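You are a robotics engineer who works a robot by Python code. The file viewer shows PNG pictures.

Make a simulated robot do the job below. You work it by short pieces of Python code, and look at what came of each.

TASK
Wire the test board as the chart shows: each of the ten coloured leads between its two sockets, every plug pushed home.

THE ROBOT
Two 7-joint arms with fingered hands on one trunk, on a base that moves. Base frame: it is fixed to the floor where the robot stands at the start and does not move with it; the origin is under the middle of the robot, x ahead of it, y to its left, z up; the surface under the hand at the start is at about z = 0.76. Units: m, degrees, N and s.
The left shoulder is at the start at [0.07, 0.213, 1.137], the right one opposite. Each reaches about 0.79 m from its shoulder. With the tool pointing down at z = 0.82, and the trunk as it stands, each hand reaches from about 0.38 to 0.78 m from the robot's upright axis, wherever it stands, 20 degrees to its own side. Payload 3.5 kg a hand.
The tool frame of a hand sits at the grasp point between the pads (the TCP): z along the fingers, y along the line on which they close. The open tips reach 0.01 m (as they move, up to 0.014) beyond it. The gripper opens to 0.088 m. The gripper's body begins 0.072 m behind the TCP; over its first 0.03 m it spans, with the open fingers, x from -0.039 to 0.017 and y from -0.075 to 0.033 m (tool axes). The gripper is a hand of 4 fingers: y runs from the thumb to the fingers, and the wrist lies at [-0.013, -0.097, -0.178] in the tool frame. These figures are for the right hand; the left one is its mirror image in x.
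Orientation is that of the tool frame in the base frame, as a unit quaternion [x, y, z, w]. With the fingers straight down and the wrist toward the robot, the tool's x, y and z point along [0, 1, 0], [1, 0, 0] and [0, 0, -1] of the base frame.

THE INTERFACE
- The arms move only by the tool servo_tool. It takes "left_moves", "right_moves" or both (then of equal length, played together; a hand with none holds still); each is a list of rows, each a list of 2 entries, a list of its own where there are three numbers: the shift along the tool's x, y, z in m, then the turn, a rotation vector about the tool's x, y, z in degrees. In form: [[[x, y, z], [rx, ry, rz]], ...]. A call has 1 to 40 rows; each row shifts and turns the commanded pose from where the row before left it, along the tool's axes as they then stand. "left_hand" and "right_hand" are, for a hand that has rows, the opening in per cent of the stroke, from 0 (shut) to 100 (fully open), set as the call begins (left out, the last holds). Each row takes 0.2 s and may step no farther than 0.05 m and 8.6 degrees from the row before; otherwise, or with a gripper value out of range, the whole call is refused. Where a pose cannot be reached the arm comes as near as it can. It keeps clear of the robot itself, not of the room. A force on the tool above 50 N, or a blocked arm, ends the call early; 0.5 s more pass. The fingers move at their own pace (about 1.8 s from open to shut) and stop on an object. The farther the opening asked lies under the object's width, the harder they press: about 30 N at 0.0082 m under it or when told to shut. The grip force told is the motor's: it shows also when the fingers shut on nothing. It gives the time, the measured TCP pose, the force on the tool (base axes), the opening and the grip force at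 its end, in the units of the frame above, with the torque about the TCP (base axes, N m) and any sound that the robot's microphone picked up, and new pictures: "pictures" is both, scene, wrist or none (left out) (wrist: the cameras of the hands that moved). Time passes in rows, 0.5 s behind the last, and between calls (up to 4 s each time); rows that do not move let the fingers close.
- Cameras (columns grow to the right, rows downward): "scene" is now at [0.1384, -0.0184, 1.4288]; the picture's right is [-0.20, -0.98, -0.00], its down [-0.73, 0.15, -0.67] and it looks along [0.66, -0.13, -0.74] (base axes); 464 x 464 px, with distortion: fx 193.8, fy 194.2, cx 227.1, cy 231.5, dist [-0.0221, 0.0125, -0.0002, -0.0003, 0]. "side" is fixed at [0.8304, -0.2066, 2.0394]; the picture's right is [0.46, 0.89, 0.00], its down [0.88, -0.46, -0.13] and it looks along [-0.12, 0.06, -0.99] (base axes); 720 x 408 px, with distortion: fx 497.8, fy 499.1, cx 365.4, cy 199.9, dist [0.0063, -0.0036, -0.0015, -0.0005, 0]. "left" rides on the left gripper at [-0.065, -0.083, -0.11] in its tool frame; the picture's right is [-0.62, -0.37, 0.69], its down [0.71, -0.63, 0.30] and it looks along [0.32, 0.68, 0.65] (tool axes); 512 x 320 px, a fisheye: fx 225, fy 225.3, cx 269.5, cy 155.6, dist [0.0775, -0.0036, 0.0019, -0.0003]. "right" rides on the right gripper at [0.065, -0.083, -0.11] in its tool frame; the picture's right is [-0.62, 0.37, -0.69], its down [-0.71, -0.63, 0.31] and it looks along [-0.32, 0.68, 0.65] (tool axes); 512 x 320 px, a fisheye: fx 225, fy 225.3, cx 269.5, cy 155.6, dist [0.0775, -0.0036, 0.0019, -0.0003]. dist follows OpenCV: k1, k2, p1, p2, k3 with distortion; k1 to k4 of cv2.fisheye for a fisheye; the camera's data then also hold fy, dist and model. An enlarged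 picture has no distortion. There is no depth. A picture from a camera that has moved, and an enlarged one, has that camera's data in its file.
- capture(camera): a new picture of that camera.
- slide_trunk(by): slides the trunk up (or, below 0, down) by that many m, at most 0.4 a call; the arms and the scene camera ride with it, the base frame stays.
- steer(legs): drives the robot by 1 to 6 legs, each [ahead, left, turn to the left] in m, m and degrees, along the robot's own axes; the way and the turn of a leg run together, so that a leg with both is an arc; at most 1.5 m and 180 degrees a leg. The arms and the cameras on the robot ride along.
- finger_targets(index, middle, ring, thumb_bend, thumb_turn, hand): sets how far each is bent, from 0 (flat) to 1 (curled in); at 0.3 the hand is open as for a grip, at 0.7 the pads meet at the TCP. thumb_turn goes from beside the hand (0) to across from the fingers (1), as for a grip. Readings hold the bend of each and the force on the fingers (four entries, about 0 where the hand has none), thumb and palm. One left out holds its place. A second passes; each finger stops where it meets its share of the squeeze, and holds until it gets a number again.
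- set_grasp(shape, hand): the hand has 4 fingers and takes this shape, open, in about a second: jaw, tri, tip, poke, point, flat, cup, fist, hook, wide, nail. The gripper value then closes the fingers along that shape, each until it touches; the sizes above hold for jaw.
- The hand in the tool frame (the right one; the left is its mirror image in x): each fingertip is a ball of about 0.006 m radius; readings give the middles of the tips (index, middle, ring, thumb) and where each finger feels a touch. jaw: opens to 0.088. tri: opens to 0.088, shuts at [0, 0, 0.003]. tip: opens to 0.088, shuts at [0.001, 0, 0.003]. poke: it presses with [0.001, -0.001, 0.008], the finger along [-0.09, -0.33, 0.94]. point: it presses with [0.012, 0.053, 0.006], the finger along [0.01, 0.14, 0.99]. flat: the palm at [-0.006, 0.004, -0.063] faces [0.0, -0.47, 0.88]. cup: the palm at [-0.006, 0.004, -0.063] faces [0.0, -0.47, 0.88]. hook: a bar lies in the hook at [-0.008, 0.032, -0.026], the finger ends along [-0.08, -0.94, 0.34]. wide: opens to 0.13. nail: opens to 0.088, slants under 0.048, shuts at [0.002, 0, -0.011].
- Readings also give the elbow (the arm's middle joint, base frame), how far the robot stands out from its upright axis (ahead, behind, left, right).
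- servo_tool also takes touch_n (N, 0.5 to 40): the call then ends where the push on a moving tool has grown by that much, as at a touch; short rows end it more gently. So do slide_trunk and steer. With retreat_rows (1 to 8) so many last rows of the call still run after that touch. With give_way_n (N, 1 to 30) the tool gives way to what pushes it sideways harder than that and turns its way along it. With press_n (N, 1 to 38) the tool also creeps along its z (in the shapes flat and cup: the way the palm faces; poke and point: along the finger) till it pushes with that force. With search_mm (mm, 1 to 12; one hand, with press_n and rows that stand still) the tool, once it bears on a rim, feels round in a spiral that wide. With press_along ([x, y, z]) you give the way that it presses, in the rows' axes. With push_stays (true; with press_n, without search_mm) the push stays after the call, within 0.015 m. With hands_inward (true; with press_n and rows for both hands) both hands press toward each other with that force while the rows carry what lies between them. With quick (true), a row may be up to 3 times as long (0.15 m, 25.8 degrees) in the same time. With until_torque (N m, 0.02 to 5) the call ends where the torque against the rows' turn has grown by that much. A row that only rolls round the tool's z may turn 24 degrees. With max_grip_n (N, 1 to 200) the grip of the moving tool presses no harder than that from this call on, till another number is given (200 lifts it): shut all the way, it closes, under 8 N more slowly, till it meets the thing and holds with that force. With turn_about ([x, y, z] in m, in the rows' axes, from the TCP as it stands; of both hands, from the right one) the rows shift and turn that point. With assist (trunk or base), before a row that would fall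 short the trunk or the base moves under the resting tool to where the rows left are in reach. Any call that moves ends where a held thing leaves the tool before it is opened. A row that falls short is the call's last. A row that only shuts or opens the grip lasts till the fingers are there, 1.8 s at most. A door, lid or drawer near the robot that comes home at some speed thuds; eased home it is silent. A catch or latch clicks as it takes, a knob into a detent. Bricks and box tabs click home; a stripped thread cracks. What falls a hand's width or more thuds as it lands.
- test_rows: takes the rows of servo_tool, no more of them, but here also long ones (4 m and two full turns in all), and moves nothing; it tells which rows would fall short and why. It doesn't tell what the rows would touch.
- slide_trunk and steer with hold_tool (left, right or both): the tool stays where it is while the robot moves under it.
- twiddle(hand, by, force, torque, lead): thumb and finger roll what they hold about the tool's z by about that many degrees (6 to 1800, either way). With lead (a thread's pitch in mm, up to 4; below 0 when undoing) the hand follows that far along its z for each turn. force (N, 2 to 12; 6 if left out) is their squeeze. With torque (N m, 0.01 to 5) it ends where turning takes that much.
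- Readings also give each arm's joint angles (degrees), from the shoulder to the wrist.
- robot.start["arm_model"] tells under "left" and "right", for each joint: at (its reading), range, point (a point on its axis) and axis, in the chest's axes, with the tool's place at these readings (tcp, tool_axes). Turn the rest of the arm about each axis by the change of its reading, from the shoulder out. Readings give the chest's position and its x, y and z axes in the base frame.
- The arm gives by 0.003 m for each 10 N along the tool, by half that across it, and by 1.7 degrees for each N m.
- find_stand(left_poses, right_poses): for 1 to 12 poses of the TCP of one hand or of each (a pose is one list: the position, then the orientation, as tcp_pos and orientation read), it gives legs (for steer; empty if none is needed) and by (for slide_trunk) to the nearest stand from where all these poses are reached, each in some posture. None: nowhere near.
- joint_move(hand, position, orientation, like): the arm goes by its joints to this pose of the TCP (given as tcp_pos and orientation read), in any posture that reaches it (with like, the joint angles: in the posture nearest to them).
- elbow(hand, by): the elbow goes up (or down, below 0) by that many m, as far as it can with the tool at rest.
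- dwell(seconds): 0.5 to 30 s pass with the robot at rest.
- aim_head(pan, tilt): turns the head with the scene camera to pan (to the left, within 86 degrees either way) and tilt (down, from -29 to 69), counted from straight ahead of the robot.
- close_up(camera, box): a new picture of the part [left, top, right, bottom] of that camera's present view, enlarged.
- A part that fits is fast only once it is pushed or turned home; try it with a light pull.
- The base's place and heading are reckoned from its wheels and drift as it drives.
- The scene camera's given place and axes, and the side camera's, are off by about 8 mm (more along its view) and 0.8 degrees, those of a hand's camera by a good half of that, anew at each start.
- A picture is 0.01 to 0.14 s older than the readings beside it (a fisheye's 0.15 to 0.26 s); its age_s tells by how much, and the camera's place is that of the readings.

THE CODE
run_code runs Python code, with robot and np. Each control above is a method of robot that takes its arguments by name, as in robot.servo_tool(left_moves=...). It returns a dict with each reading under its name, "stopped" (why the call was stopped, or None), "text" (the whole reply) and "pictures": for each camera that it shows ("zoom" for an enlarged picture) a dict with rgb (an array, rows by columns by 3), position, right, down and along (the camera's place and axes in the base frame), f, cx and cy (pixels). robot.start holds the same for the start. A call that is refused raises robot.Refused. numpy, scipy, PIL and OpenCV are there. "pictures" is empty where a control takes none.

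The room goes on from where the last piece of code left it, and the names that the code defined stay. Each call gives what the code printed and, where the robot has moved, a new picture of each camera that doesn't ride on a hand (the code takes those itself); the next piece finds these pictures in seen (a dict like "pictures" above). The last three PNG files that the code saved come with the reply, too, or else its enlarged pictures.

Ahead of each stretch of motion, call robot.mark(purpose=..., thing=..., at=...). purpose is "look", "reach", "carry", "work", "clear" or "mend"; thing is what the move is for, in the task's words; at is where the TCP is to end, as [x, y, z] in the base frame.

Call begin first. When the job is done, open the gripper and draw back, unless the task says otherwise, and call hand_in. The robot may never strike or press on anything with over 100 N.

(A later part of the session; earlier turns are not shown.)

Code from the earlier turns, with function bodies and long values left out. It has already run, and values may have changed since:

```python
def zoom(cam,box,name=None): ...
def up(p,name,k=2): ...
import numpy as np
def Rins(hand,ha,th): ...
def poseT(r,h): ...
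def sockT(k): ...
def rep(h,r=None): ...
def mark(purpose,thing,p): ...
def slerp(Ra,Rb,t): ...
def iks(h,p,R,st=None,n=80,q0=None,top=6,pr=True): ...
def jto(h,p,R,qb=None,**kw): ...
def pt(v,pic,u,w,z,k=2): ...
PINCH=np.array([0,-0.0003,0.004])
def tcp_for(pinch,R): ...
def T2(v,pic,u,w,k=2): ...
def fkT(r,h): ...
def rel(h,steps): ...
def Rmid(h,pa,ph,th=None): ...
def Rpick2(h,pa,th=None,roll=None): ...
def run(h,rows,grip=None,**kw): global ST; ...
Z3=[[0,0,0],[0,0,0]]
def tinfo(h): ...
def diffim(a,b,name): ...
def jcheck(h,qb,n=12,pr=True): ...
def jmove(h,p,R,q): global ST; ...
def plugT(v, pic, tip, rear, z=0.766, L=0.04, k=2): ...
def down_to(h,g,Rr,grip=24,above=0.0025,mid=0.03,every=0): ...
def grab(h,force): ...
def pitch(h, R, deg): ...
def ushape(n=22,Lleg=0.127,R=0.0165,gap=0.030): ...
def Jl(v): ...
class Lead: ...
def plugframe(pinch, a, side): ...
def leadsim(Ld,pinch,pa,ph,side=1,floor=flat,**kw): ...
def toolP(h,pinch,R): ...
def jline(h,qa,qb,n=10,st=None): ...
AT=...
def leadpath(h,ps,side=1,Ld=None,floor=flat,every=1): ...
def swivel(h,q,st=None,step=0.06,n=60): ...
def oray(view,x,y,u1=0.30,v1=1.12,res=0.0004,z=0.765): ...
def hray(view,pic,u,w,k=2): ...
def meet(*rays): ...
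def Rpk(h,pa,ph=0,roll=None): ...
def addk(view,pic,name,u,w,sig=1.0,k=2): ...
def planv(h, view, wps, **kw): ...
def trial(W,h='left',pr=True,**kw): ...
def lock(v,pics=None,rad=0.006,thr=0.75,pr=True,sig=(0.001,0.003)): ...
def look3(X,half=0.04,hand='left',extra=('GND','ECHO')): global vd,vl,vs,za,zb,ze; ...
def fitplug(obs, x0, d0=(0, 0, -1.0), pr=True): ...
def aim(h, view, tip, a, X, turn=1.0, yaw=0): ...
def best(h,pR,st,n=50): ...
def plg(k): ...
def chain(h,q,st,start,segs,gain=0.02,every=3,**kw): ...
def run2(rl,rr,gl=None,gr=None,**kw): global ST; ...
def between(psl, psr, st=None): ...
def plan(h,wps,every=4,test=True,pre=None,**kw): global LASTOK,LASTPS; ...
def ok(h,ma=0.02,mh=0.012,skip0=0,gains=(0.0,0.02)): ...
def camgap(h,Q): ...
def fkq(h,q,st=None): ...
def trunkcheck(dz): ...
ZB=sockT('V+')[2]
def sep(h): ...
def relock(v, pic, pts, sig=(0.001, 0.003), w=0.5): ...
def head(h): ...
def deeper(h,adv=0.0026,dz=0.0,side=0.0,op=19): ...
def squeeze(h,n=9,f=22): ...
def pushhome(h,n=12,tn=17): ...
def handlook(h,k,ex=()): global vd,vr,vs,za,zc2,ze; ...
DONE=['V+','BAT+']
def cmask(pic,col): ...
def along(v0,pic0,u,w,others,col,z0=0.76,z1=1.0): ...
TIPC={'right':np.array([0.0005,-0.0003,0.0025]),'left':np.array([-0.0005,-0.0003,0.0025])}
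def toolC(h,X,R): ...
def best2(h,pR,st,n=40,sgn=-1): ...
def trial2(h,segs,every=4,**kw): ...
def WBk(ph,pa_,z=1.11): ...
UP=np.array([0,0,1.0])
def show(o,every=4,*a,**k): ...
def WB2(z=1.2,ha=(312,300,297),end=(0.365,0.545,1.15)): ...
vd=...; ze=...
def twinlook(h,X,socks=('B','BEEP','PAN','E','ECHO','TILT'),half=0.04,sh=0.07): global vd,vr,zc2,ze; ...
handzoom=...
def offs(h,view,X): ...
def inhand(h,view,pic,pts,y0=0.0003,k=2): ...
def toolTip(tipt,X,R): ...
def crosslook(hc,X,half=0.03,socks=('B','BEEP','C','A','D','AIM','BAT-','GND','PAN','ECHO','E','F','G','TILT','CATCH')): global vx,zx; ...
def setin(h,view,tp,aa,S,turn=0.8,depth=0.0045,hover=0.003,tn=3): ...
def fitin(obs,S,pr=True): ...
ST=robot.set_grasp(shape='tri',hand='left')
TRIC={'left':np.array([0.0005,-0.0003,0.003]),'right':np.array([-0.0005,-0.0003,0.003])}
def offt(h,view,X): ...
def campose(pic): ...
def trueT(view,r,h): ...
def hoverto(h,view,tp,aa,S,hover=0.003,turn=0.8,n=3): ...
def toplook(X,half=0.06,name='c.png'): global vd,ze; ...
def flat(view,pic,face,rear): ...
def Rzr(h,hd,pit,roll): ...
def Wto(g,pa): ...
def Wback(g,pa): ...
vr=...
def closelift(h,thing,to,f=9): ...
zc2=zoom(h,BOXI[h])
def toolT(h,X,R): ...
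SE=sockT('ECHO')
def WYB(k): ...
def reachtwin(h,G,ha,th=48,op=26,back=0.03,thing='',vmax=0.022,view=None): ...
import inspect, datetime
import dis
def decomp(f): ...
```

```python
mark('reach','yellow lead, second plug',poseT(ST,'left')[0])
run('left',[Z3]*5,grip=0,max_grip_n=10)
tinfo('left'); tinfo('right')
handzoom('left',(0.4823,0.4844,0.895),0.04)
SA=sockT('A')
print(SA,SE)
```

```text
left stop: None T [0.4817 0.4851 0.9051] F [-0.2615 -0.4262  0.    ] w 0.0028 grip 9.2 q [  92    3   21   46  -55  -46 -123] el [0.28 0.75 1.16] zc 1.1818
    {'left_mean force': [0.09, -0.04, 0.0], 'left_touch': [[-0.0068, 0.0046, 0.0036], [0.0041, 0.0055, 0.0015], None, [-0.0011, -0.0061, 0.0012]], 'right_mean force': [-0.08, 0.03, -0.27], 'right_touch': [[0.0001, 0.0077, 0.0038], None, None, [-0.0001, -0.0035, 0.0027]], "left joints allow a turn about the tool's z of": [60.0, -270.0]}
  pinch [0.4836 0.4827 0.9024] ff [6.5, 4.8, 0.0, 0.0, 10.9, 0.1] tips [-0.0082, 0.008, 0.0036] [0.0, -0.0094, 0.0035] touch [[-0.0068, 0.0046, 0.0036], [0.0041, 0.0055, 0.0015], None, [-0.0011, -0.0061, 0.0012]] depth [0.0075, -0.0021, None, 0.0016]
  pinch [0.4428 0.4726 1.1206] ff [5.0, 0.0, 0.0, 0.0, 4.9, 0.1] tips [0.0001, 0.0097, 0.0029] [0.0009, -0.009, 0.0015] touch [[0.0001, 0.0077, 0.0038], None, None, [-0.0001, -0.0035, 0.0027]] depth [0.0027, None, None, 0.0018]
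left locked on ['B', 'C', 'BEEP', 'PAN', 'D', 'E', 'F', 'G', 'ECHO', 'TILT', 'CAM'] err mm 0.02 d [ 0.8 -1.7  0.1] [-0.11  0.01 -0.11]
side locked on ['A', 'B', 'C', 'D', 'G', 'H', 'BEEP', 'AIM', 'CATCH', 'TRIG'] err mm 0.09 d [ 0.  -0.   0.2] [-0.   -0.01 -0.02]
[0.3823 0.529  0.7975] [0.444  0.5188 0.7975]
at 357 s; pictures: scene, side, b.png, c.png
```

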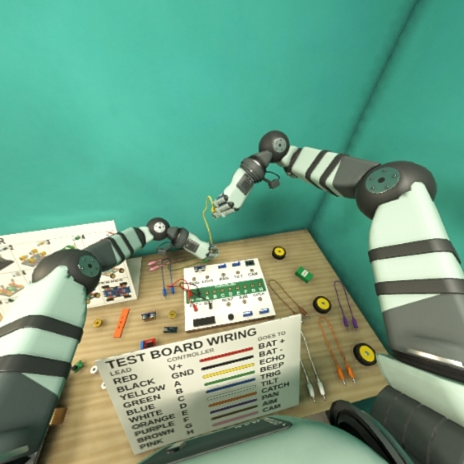

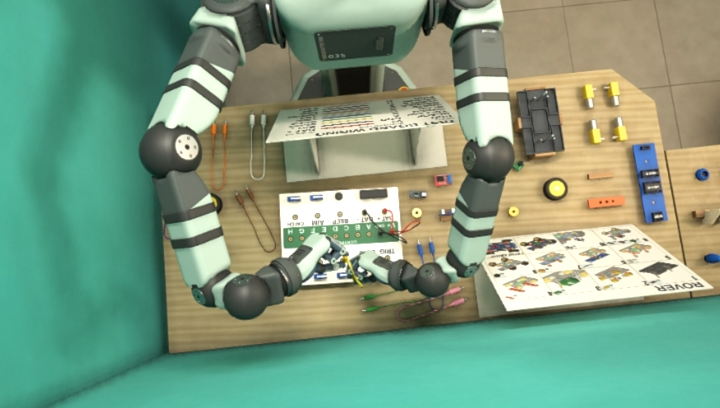

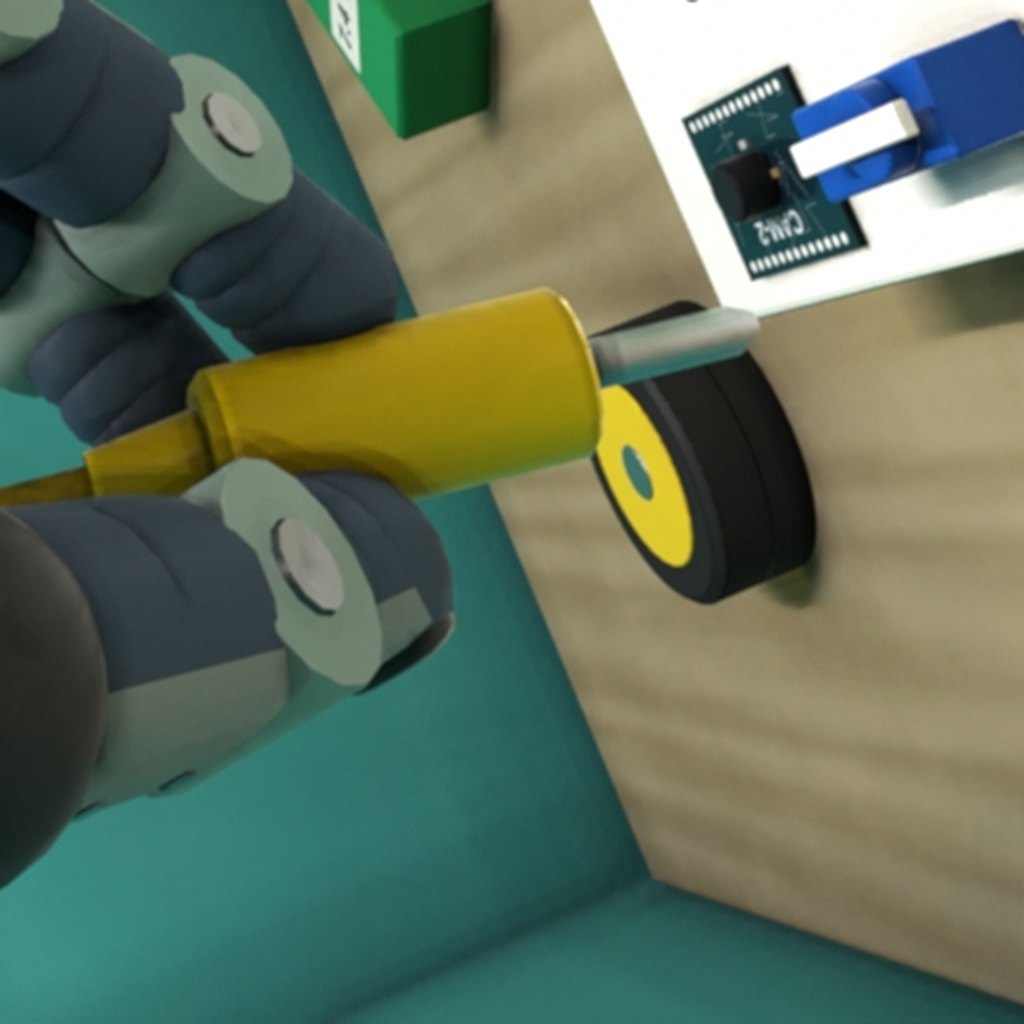

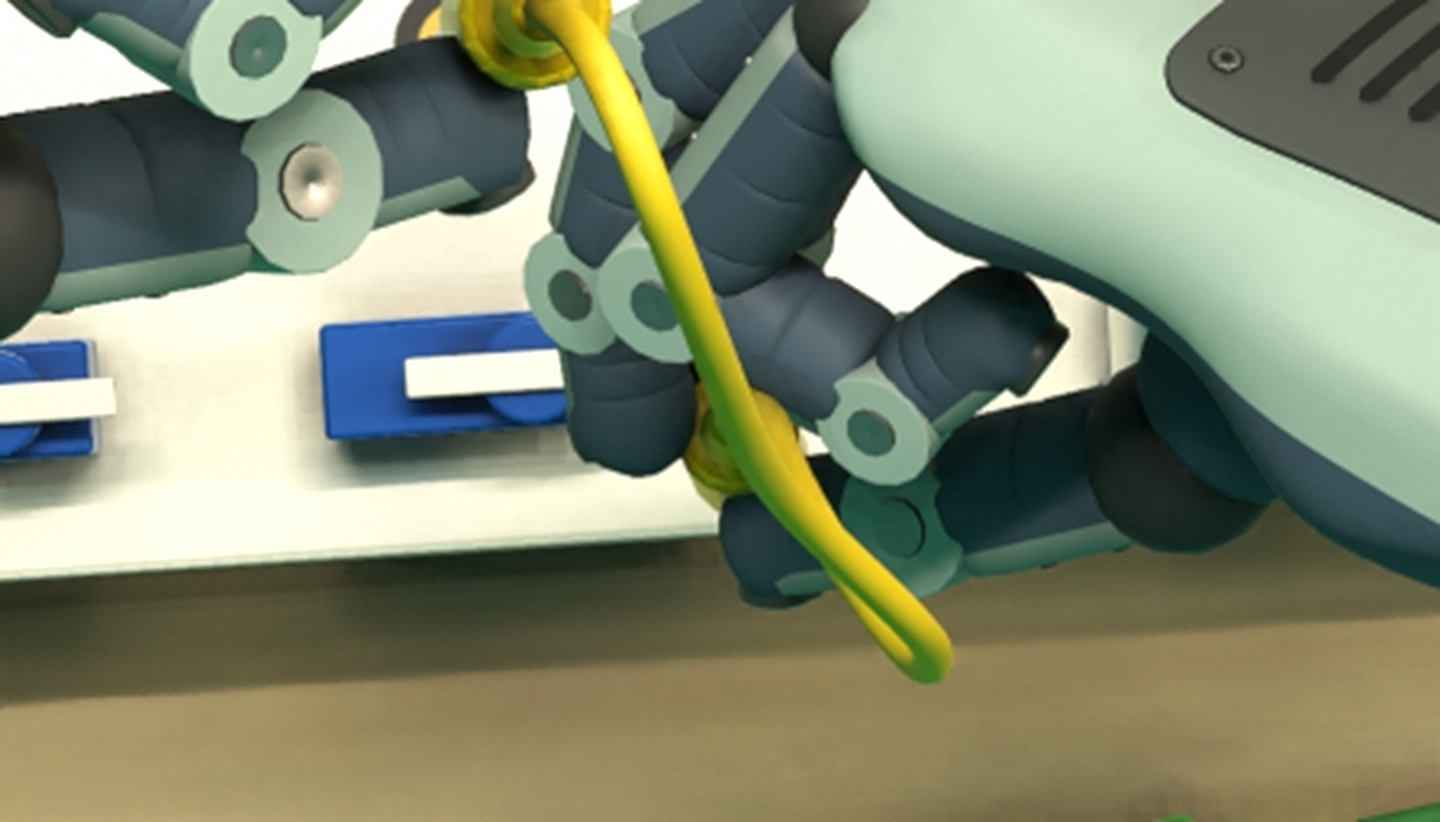

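```python
tipR=PINCH+AT['right']*0.030
RR=Rins('right',68,45)
Wr=[toolTip(tipR,np.array([0.405,0.50,0.96]),Rins('right',68,46)),toolTip(tipR,SA+UP*0.05,RR),toolTip(tipR,SA+UP*0.011,RR)]
rr=plan('right',Wr,every=3,vmax=0.022); psr=list(LASTPS); okr=ok('right')
RL=Rins('left',302,46)
Wl=[toolT('left',np.array([0.484,0.53,0.90]),Rins('left',302,47)),toolT('left',np.array([0.478,0.575,0.888]),RL)]
rl=plan('left',Wl,every=3,vmax=0.012); psl=list(LASTPS); okl=ok('left')
print(okr,okl,len(rl),len(rr)); between(psl,psr)
```

```text
gain 0.0 arm 0.088 chart @15 hand 0.017 plugs @14 maxerr 0.000 end q [  95    0   -1   66  -67  -35 -135]
   0 [0.44  0.471 1.118] q [ 115   21   32   59  -71  -75 -103] e 0.000 arm 0.118 wallB hand 0.118 wallB self 0.09
   3 [0.423 0.482 1.064] q [ 119   17   18   71  -66  -61 -118] e 0.000 arm 0.135 wallB hand 0.134 wallB self 0.08
   6 [0.406 0.495 1.004] q [ 117   15   15   80  -55  -54 -133] e 0.000 arm 0.149 chart hand 0.150 wallB self 0.08
   9 [0.391 0.513 0.945] q [ 112   12   15   82  -48  -48 -143] e 0.000 arm 0.138 chart hand 0.114 plugs self 0.08
   12 [0.381 0.527 0.884] q [ 104    9   15   79  -46  -44 -147] e 0.000 arm 0.118 chart hand 0.053 plugs self 0.08
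   15 [0.381 0.527 0.841] q [  97    8   15   73  -47  -43 -148] e 0.000 arm 0.095 chart hand 0.017 plugs self 0.07
   15 [0.381 0.527 0.841] q [  97    8   15   73  -47  -43 -148] e 0.000 arm 0.095 chart hand 0.017 plugs self 0.07
gain 0.02 arm 0.095 chart @15 hand 0.017 plugs @14 maxerr 0.000 end q [  97    8   15   73  -47  -43 -148]
16 rows: every row is in reach
gain 0.0 arm 0.038 rover @9 hand 0.025 rover @9 maxerr 0.000 end q [  90   13   19   47  -60  -53 -125]
   0 [0.482 0.488 0.905] q [  91    4   25   45  -52  -49 -125] e 0.000 arm 0.075 chart hand 0.079 partsF self 0.07
   3 [0.482 0.52  0.903] q [  92    9   26   50  -48  -52 -131] e 0.000 arm 0.068 rover hand 0.072 plugs self 0.08
   6 [0.481 0.555 0.897] q [  93   13   27   52  -46  -55 -135] e 0.000 arm 0.053 rover hand 0.046 rover self 0.08
   9 [0.476 0.577 0.89 ] q [  93   16   26   54  -46  -56 -137] e 0.000 arm 0.038 rover hand 0.025 rover self 0.09
   9 [0.476 0.577 0.89 ] q [  93   16   26   54  -46  -56 -137] e 0.000 arm 0.038 rover hand 0.025 rover self 0.09
gain 0.02 arm 0.038 rover @9 hand 0.025 rover @9 maxerr 0.000 end q [  93   16   26   54  -46  -56 -137]
10 rows: every row is in reach
True True 10 16
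arms apart 0.051 @11
at 357 s; pictures: scene, side
```

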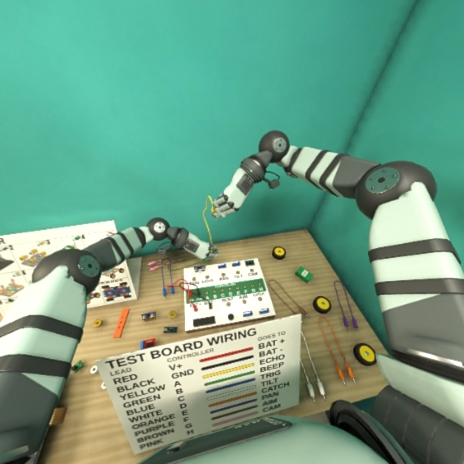

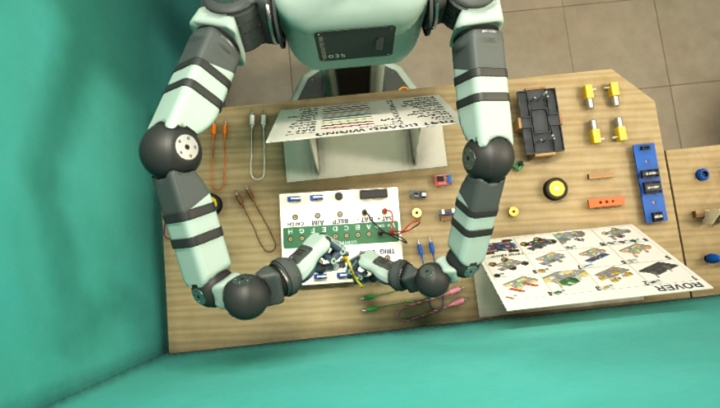

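```python
mark('carry','yellow lead, plug to socket A',psr[-1][0])
run2(rl+[Z3]*2,rr+[Z3]*2)
tinfo('right');tinfo('left')
handzoom('right',SA+UP*0.03,0.04)
crosslook('left',SA+UP*0.025,0.035)
```

```text
left stop: None T [0.4764 0.5764 0.889 ] F [-0.0194 -0.2228 -0.3   ] w 0.0028 grip 10.1 q [  93   12   16   50  -61  -50 -125] el [0.27 0.8  1.17] zc 1.1797
    {'left_mean force': [0.09, -0.09, -0.09], 'left_touch': [[-0.0074, 0.0049, 0.0037], [0.005, 0.0047, 0.0015], None, [-0.0016, -0.0056, 0.0022]], 'right_mean force': [-0.07, -0.07, -0.24], 'right_touch': [[-0.0011, 0.0063, 0.004], None, None, [0.0002, -0.0055, 0.0047]], "left joints allow a turn about the tool's z of": [60.0, -360.0], "right joints allow a turn about the tool's z of": [180.0, -40.0]}
right stop: None T [0.3828 0.5292 0.8428] F [-0.2983 -0.3332 -0.3   ] w 0.0085 grip 3.1 q [  98    2    4   72  -60  -37 -140] el [0.28 0.31 1.19] zc 1.1797
    {'left_mean force': [0.09, -0.09, -0.09], 'left_touch': [[-0.0074, 0.0049, 0.0037], [0.005, 0.0047, 0.0015], None, [-0.0016, -0.0056, 0.0022]], 'right_mean force': [-0.07, -0.07, -0.24], 'right_touch': [[-0.0011, 0.0063, 0.004], None, None, [0.0002, -0.0055, 0.0047]], "left joints allow a turn about the tool's z of": [60.0, -360.0], "right joints allow a turn about the tool's z of": [180.0, -40.0]}
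  pinch [0.3841 0.5317 0.84  ] ff [1.9, 0.0, 0.0, 0.1, 1.9, 0.0] tips [0.0001, 0.0097, 0.0029] [0.0007, -0.0099, 0.0028] touch [[-0.0011, 0.0063, 0.004], None, None, [0.0002, -0.0055, 0.0047]] depth [0.0021, None, None, 0.0035]
  pinch [0.4781 0.5741 0.8862] ff [6.3, 4.8, 0.1, 0.1, 10.8, 0.0] tips [-0.0082, 0.008, 0.0036] [0.0, -0.0094, 0.0035] touch [[-0.0074, 0.0049, 0.0037], [0.005, 0.0047, 0.0015], None, [-0.0016, -0.0056, 0.0022]] depth [0.0079, -0.0025, None, 0.0027]
right locked on ['B', 'ECHO', 'PAN', 'E', 'BEEP', 'AIM', 'TRIG'] err mm 0.13 d [2.2 1.4 1.3] [-0.03  0.11  0.03]
side locked on ['F', 'G', 'BEEP', 'AIM', 'CATCH', 'ECHO', 'PAN'] err mm 0.06 d [0.  0.  0.1] [-0.   -0.01  0.01]
left locked on ['C', 'A', 'D', 'E', 'F', 'G', 'H', 'B'] err mm 0.04 d [ 0.3 -1.9 -0.2] [-0.1  -0.02 -0.08]
at 361 s; pictures: scene, side, b.png, c.png, a.png
```

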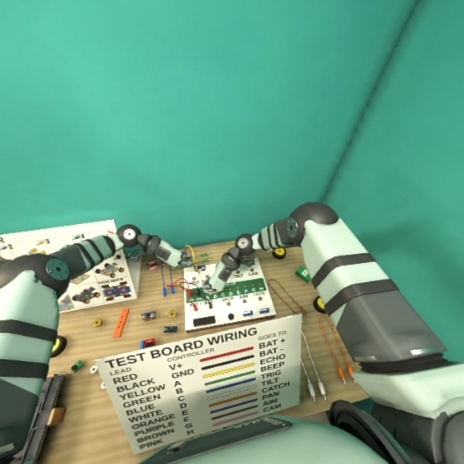

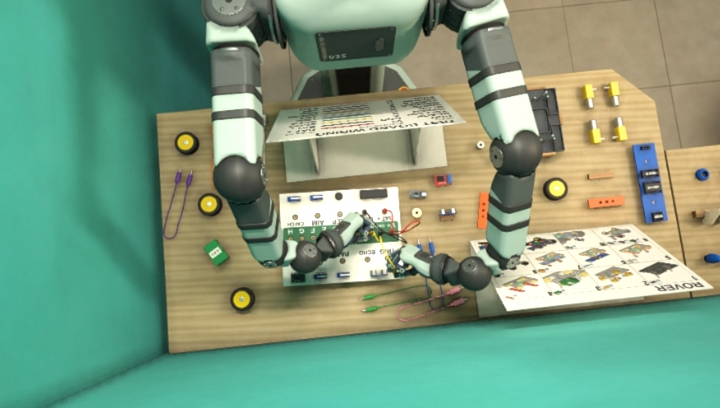

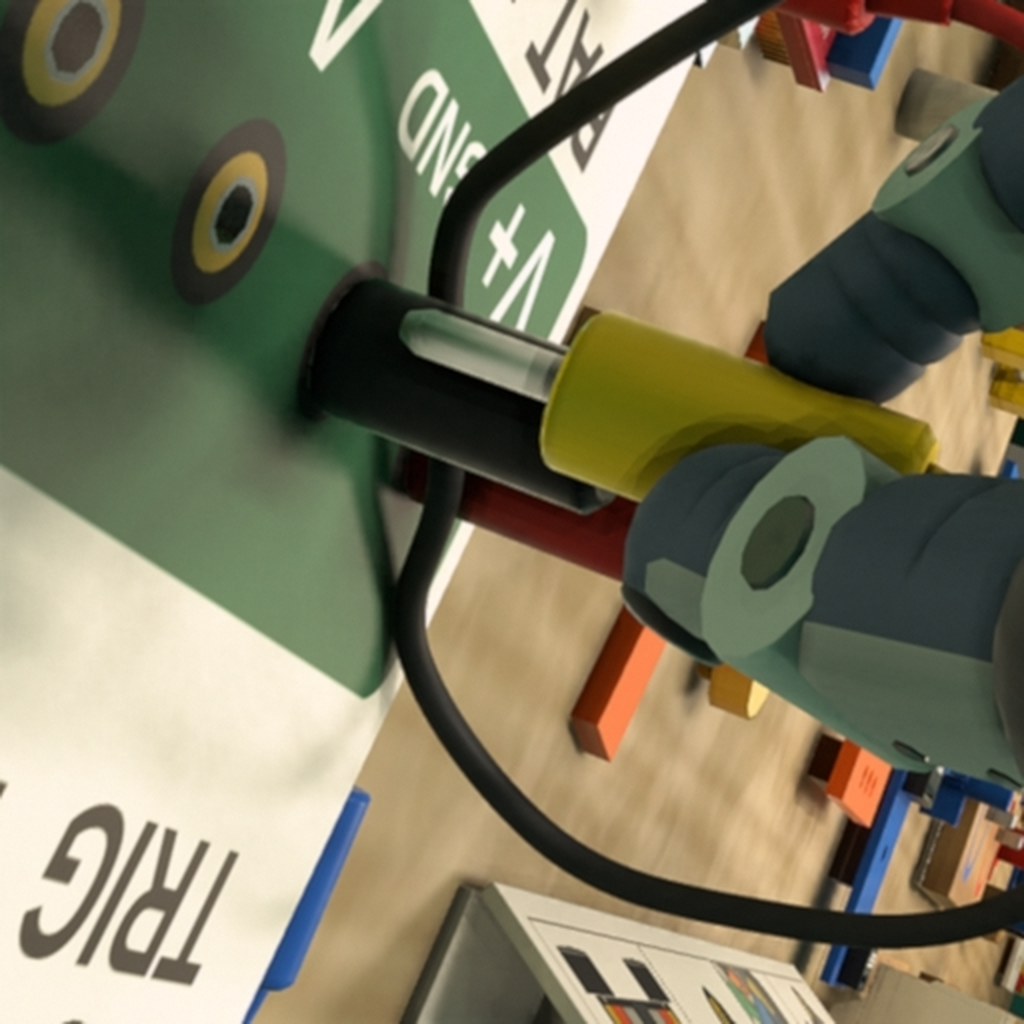

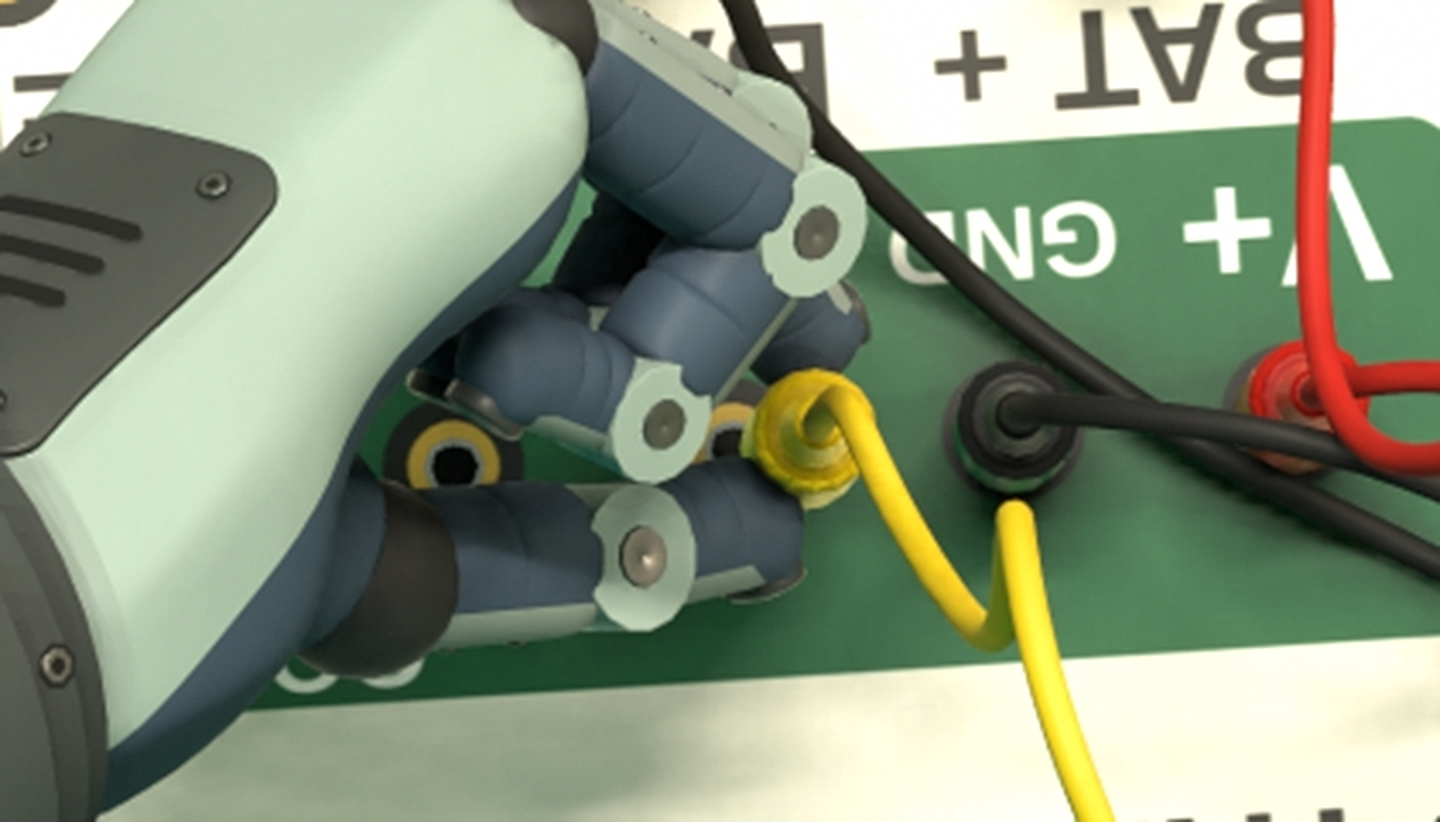

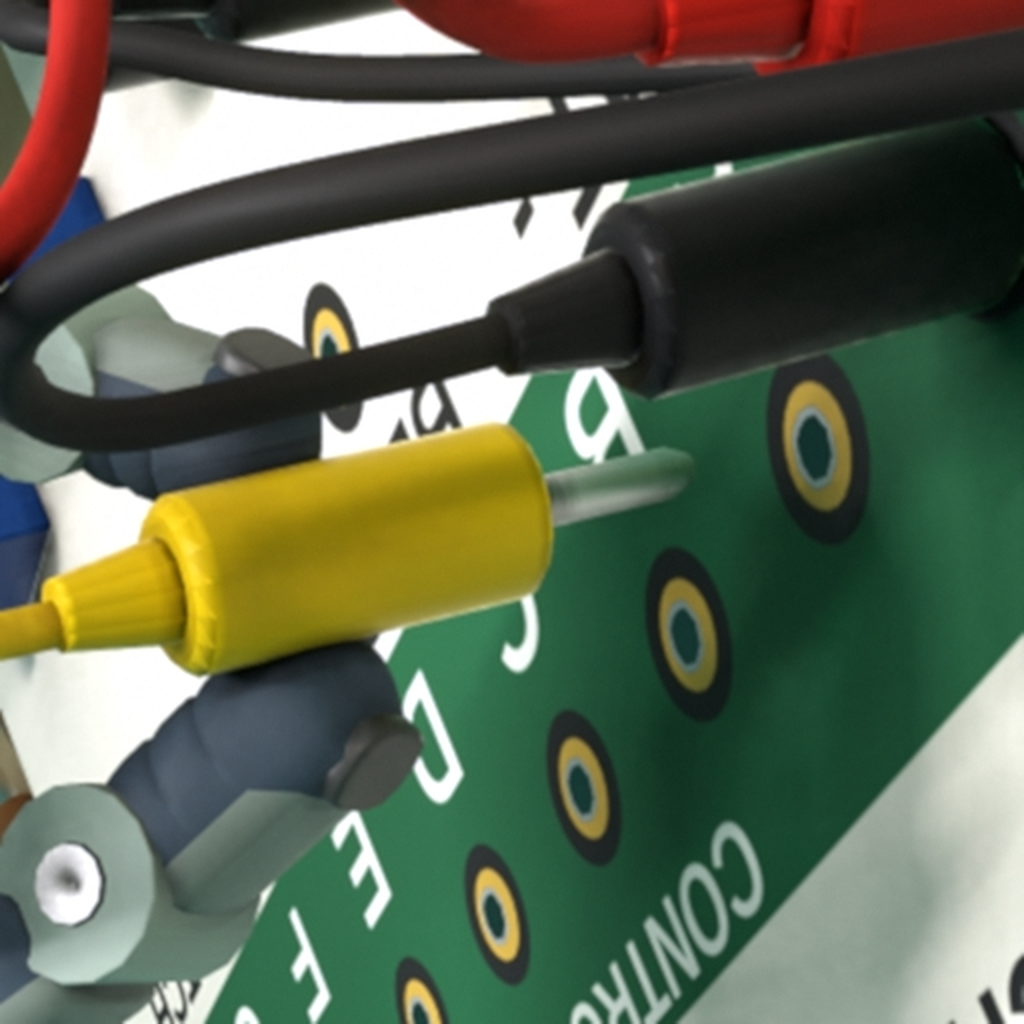

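```python
obs=[(vr,zc2,'tip',403,326),(vr,zc2,'face',578,392),(vx,zx,'tip',694,466),(vx,zx,'face',520,507),(vx,zx,'rear',188,583),(vx,zx,'boot',57,614),(vd,ze,'rear',812,428)]
tp,aa=fitplug(obs,SA+UP*0.01)
print((tp-SA)*1000)
offs('right',vr,tp-aa*0.03)
z=zoom('scene',[160,225,260,325]); up(z,'a.png',2)
z=zoom('side',[330,190,450,290]); up(z,'b.png',1)
```

```text
plug tip [0.3848 0.5355 0.811 ] dir [ 0.02  -0.014 -1.   ] tilt 1.4 heading -36 max res mm 0.46
[ 2.5207  6.5711 13.4742]
tipcentre [0.3837 0.5341 0.841 ] off fwd 2.0 left 0.2 up -0.1
at 361 s; pictures: a.png, b.png
```

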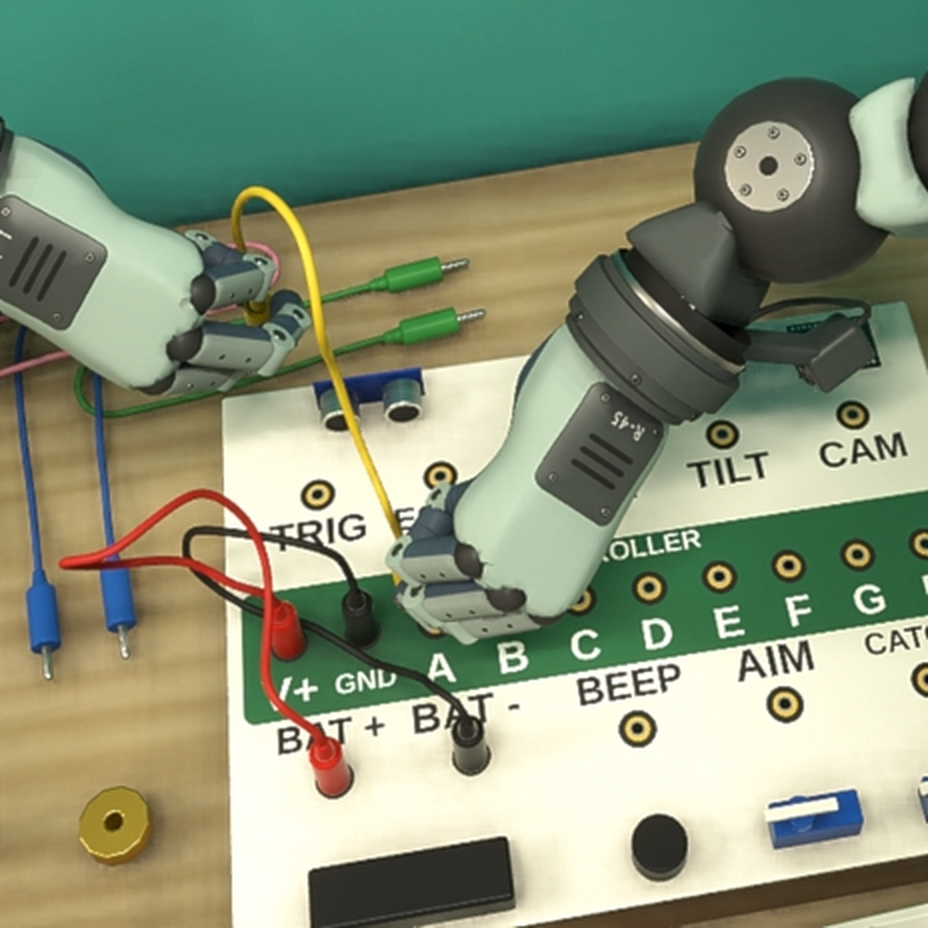

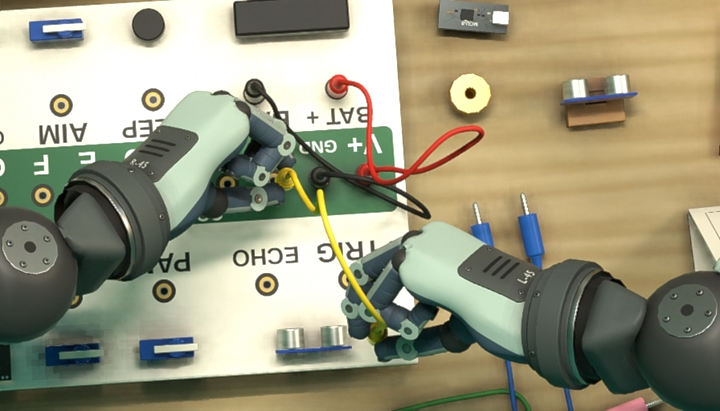

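```python
rows=hoverto('right',vr,tp,aa,SA,hover=0.003,turn=0.5,n=3)
mark('carry','yellow lead, plug to socket A',SA+UP*0.036)
run('right',rows+[Z3]*2)
tinfo('right')
handzoom('right',SA+UP*0.03,0.04)
crosslook('left',SA+UP*0.025,0.035)
```

```text
move [ -2.2  -6.8 -10.5]
right stop: None T [0.3798 0.524  0.8327] F [ 0.6159  0.8892 -0.3   ] w 0.0085 grip 2.7 q [  96    3    4   70  -61  -38 -141] el [0.28 0.3  1.18] zc 1.1797
    {'left_mean force': [0.06, -0.1, -0.1], 'left_touch': [[-0.0067, 0.0052, 0.0039], [0.0042, 0.0049, 0.0021], None, [-0.001, -0.006, 0.0018]], 'right_mean force': [0.25, -0.3, -0.08], 'right_touch': [[-0.0003, 0.0065, 0.0043], None, None, [-0.0001, -0.0054, 0.0037]], "right joints allow a turn about the tool's z of": [180.0, -40.0]}
  pinch [0.3812 0.5265 0.8299] ff [1.9, 0.0, 0.1, 0.0, 2.0, 0.0] tips [0.0001, 0.0097, 0.0029] [0.0007, -0.0099, 0.0028] touch [[-0.0003, 0.0065, 0.0043], None, None, [-0.0001, -0.0054, 0.0037]] depth [0.0028, None, None, 0.0026]
right locked on ['C', 'BEEP', 'PAN', 'D', 'E', 'TRIG', 'ECHO'] err mm 0.04 d [2.1 0.9 2. ] [ 0.04  0.14 -0.03]
side locked on ['G', 'H', 'BEEP', 'AIM', 'CATCH', 'ECHO', 'PAN'] err mm 0.08 d [0.  0.  0.2] [ 0.   -0.01  0.02]
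left locked on ['A', 'D', 'B', 'E', 'F', 'G', 'H', 'C'] err mm 0.07 d [-0.1 -3.2 -0.2] [-0.09 -0.01 -0.11]
at 363 s; pictures: scene, side, b.png, c.png, a.png
```

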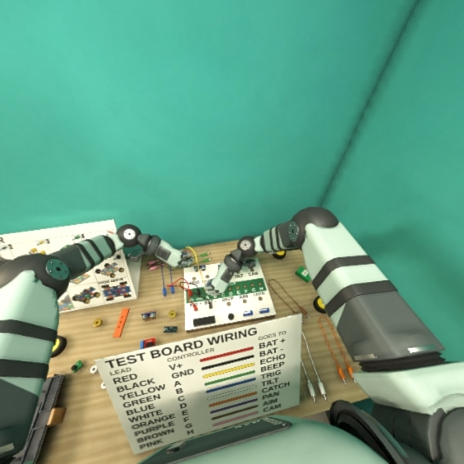

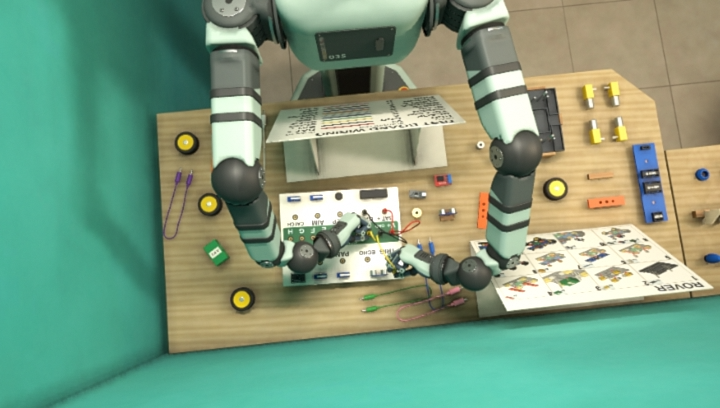

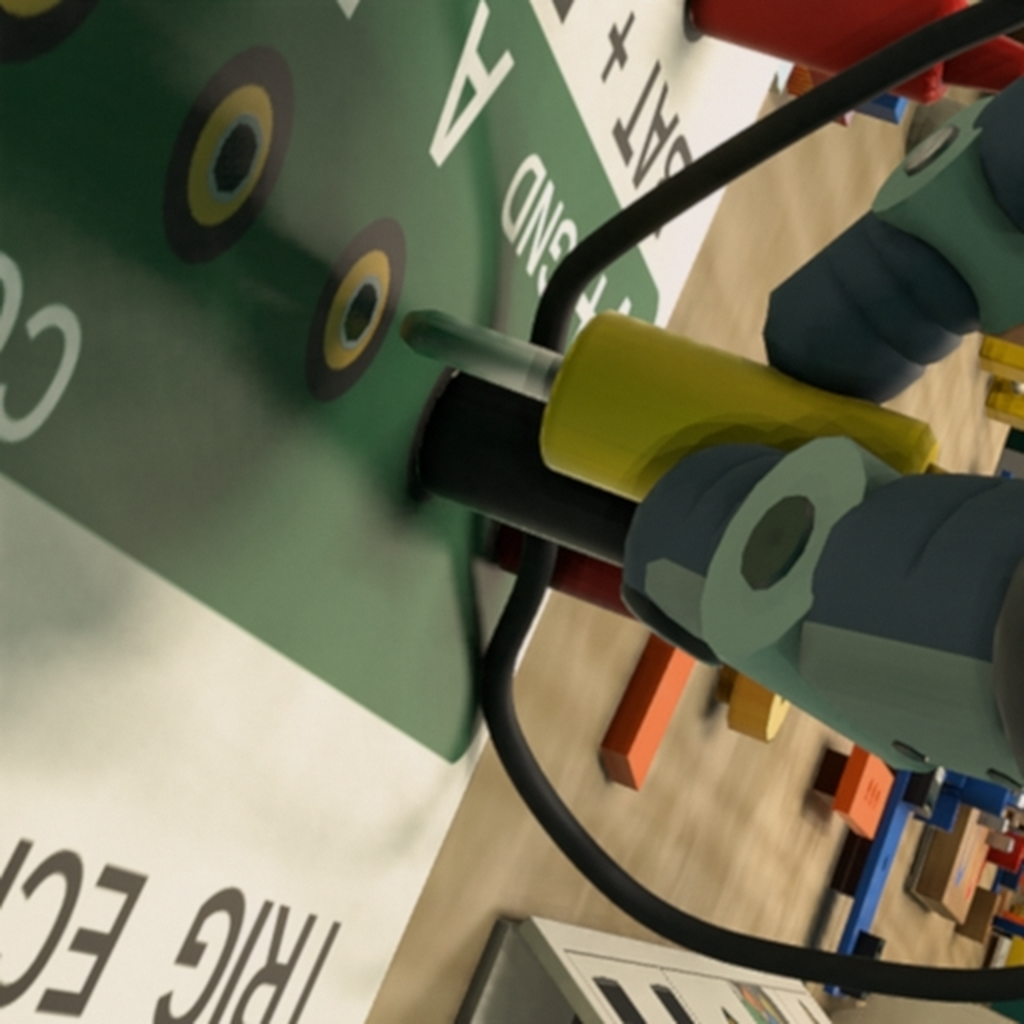

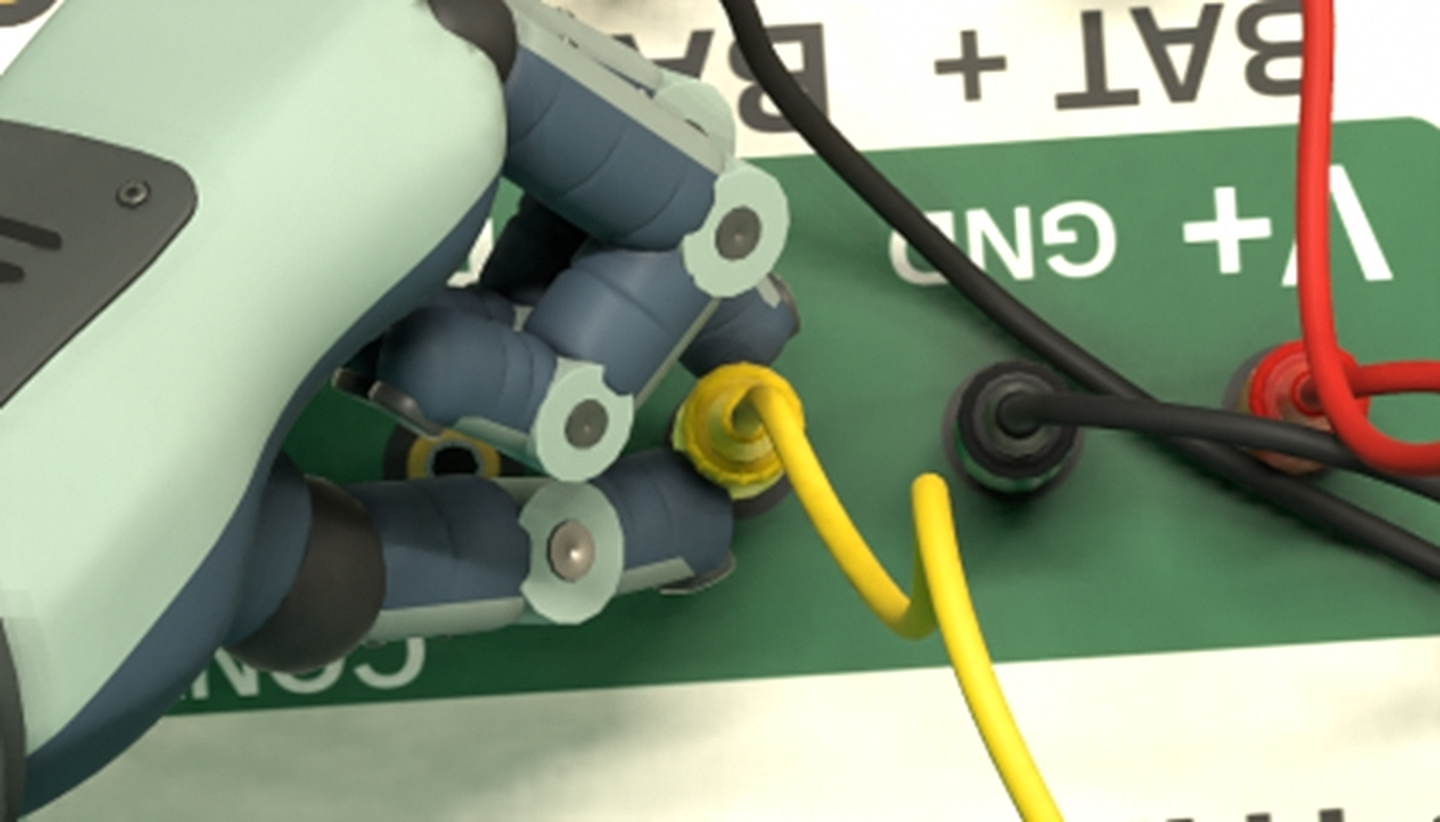

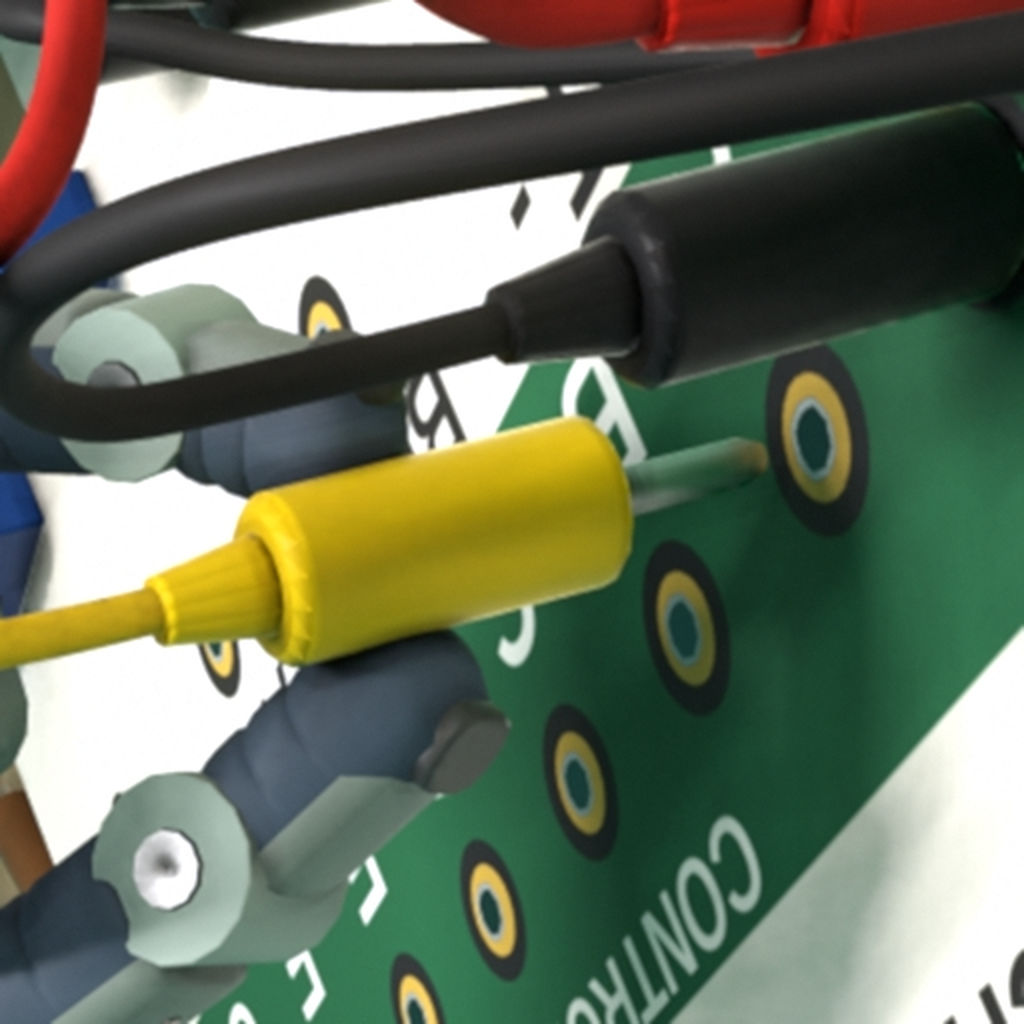

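```python
obs=[(vr,zc2,'tip',403,326),(vr,zc2,'face',580,392),(vx,zx,'tip',767,456),(vx,zx,'face',600,497),(vx,zx,'rear',282,575),(vx,zx,'boot',158,609),(vd,ze,'rear',740,424)]
tp,aa=fitplug(obs,SA+UP*0.004)
print((tp-SA)*1000)
offs('right',vr,tp-aa*0.03)
print(pt(vr,zc2,360,310,ZB)-SA, pt(vx,zx,815,440,ZB)-SA)
print(decomp(setin))
```

```text
plug tip [0.3827 0.5288 0.8017] dir [ 0.003 -0.013 -1.   ] tilt 0.8 heading -79 max res mm 0.56
[ 0.3626 -0.1499  4.189 ]
tipcentre [0.3823 0.527  0.8314] off fwd 2.2 left 0.5 up 0.3
[-0.0001  0.0004  0.    ] [ 0.0004 -0.0001  0.    ]
p0=poseT(ST,h)#0; R0=poseT(ST,h)#1; w=aim(h,view,tp,aa,(S+(hover*UP)),turn kw('turn',)); n=int(np.ceil(((hover+depth)/0.0015))); i=each(range(n));   append [(w[0]-(((UP*(hover+depth))*(i+1))/n)),w[1]]; <JUMP_BACKWARD to L1>; range(n); i=i; ps=([[(p0+((w[0]-p0)*0.6)),slerp(R0,w[1],0.6)],w,w]+[]); rows=torows(p0,R0,ps); print('move',np.round(((w[0]-p0)*1000),1),len(rows)); return [rows,w]; <SWAP>; ?; <SWAP>; i=?; <RERAISE >
at 363 s; pictures: none, as the robot has not moved
```

```python
mark('carry','yellow lead, plug into socket A',SA+UP*0.025)
run('right',rel('right',[(-0.0003,0.0001,-0.0018)]+[(0,0,-0.0015)]*6)+[Z3]*2,touch_n=5)
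tinfo('right')
handzoom('right',SA+UP*0.03,0.04)
crosslook('left',SA+UP*0.025,0.035)
```

```text
right stop: None T [0.3786 0.523  0.8222] F [ 0.1279 -0.5947  0.8   ] w 0.0094 grip 3.5 q [  94    3    4   68  -61  -38 -141] el [0.28 0.3  1.17] zc 1.1797
    {'left_mean force': [-0.04, -0.07, -0.04], 'left_touch': [[-0.0072, 0.0054, 0.0037], [0.004, 0.0045, 0.0017], None, [-0.0008, -0.0066, 0.002]], 'right_mean force': [-0.31, -0.34, 0.02], 'right_touch': [[-0.0021, 0.004, 0.0045], None, None, [-0.0024, -0.0035, 0.0041]], "right joints allow a turn about the tool's z of": [180.0, -40.0]}
  pinch [0.38   0.5255 0.8194] ff [0.7, 0.1, 0.0, 0.0, 0.6, 0.0] tips [0.0013, 0.0083, 0.0021] [0.0015, -0.007, 0.0021] touch [[-0.0021, 0.004, 0.0045], None, None, [-0.0024, -0.0035, 0.0041]] depth [0.0016, None, None, 0.0012]
right locked on ['B', 'C', 'BEEP', 'PAN', 'D', 'E', 'TRIG', 'ECHO'] err mm 0.06 d [0.9 1.6 1.2] [-0.01  0.14 -0.01]
side locked on ['F', 'G', 'BEEP', 'AIM', 'CATCH', 'ECHO', 'PAN'] err mm 0.12 d [0.  0.  0.1] [ 0.   -0.01  0.02]
left locked on ['D', 'C', 'F', 'B', 'E', 'G', 'H', 'AIM'] err mm 0.06 d [ 0.3 -2.1  0.1] [-0.03  0.04 -0.02]
at 365 s; pictures: scene, side, b.png, c.png, a.png
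```

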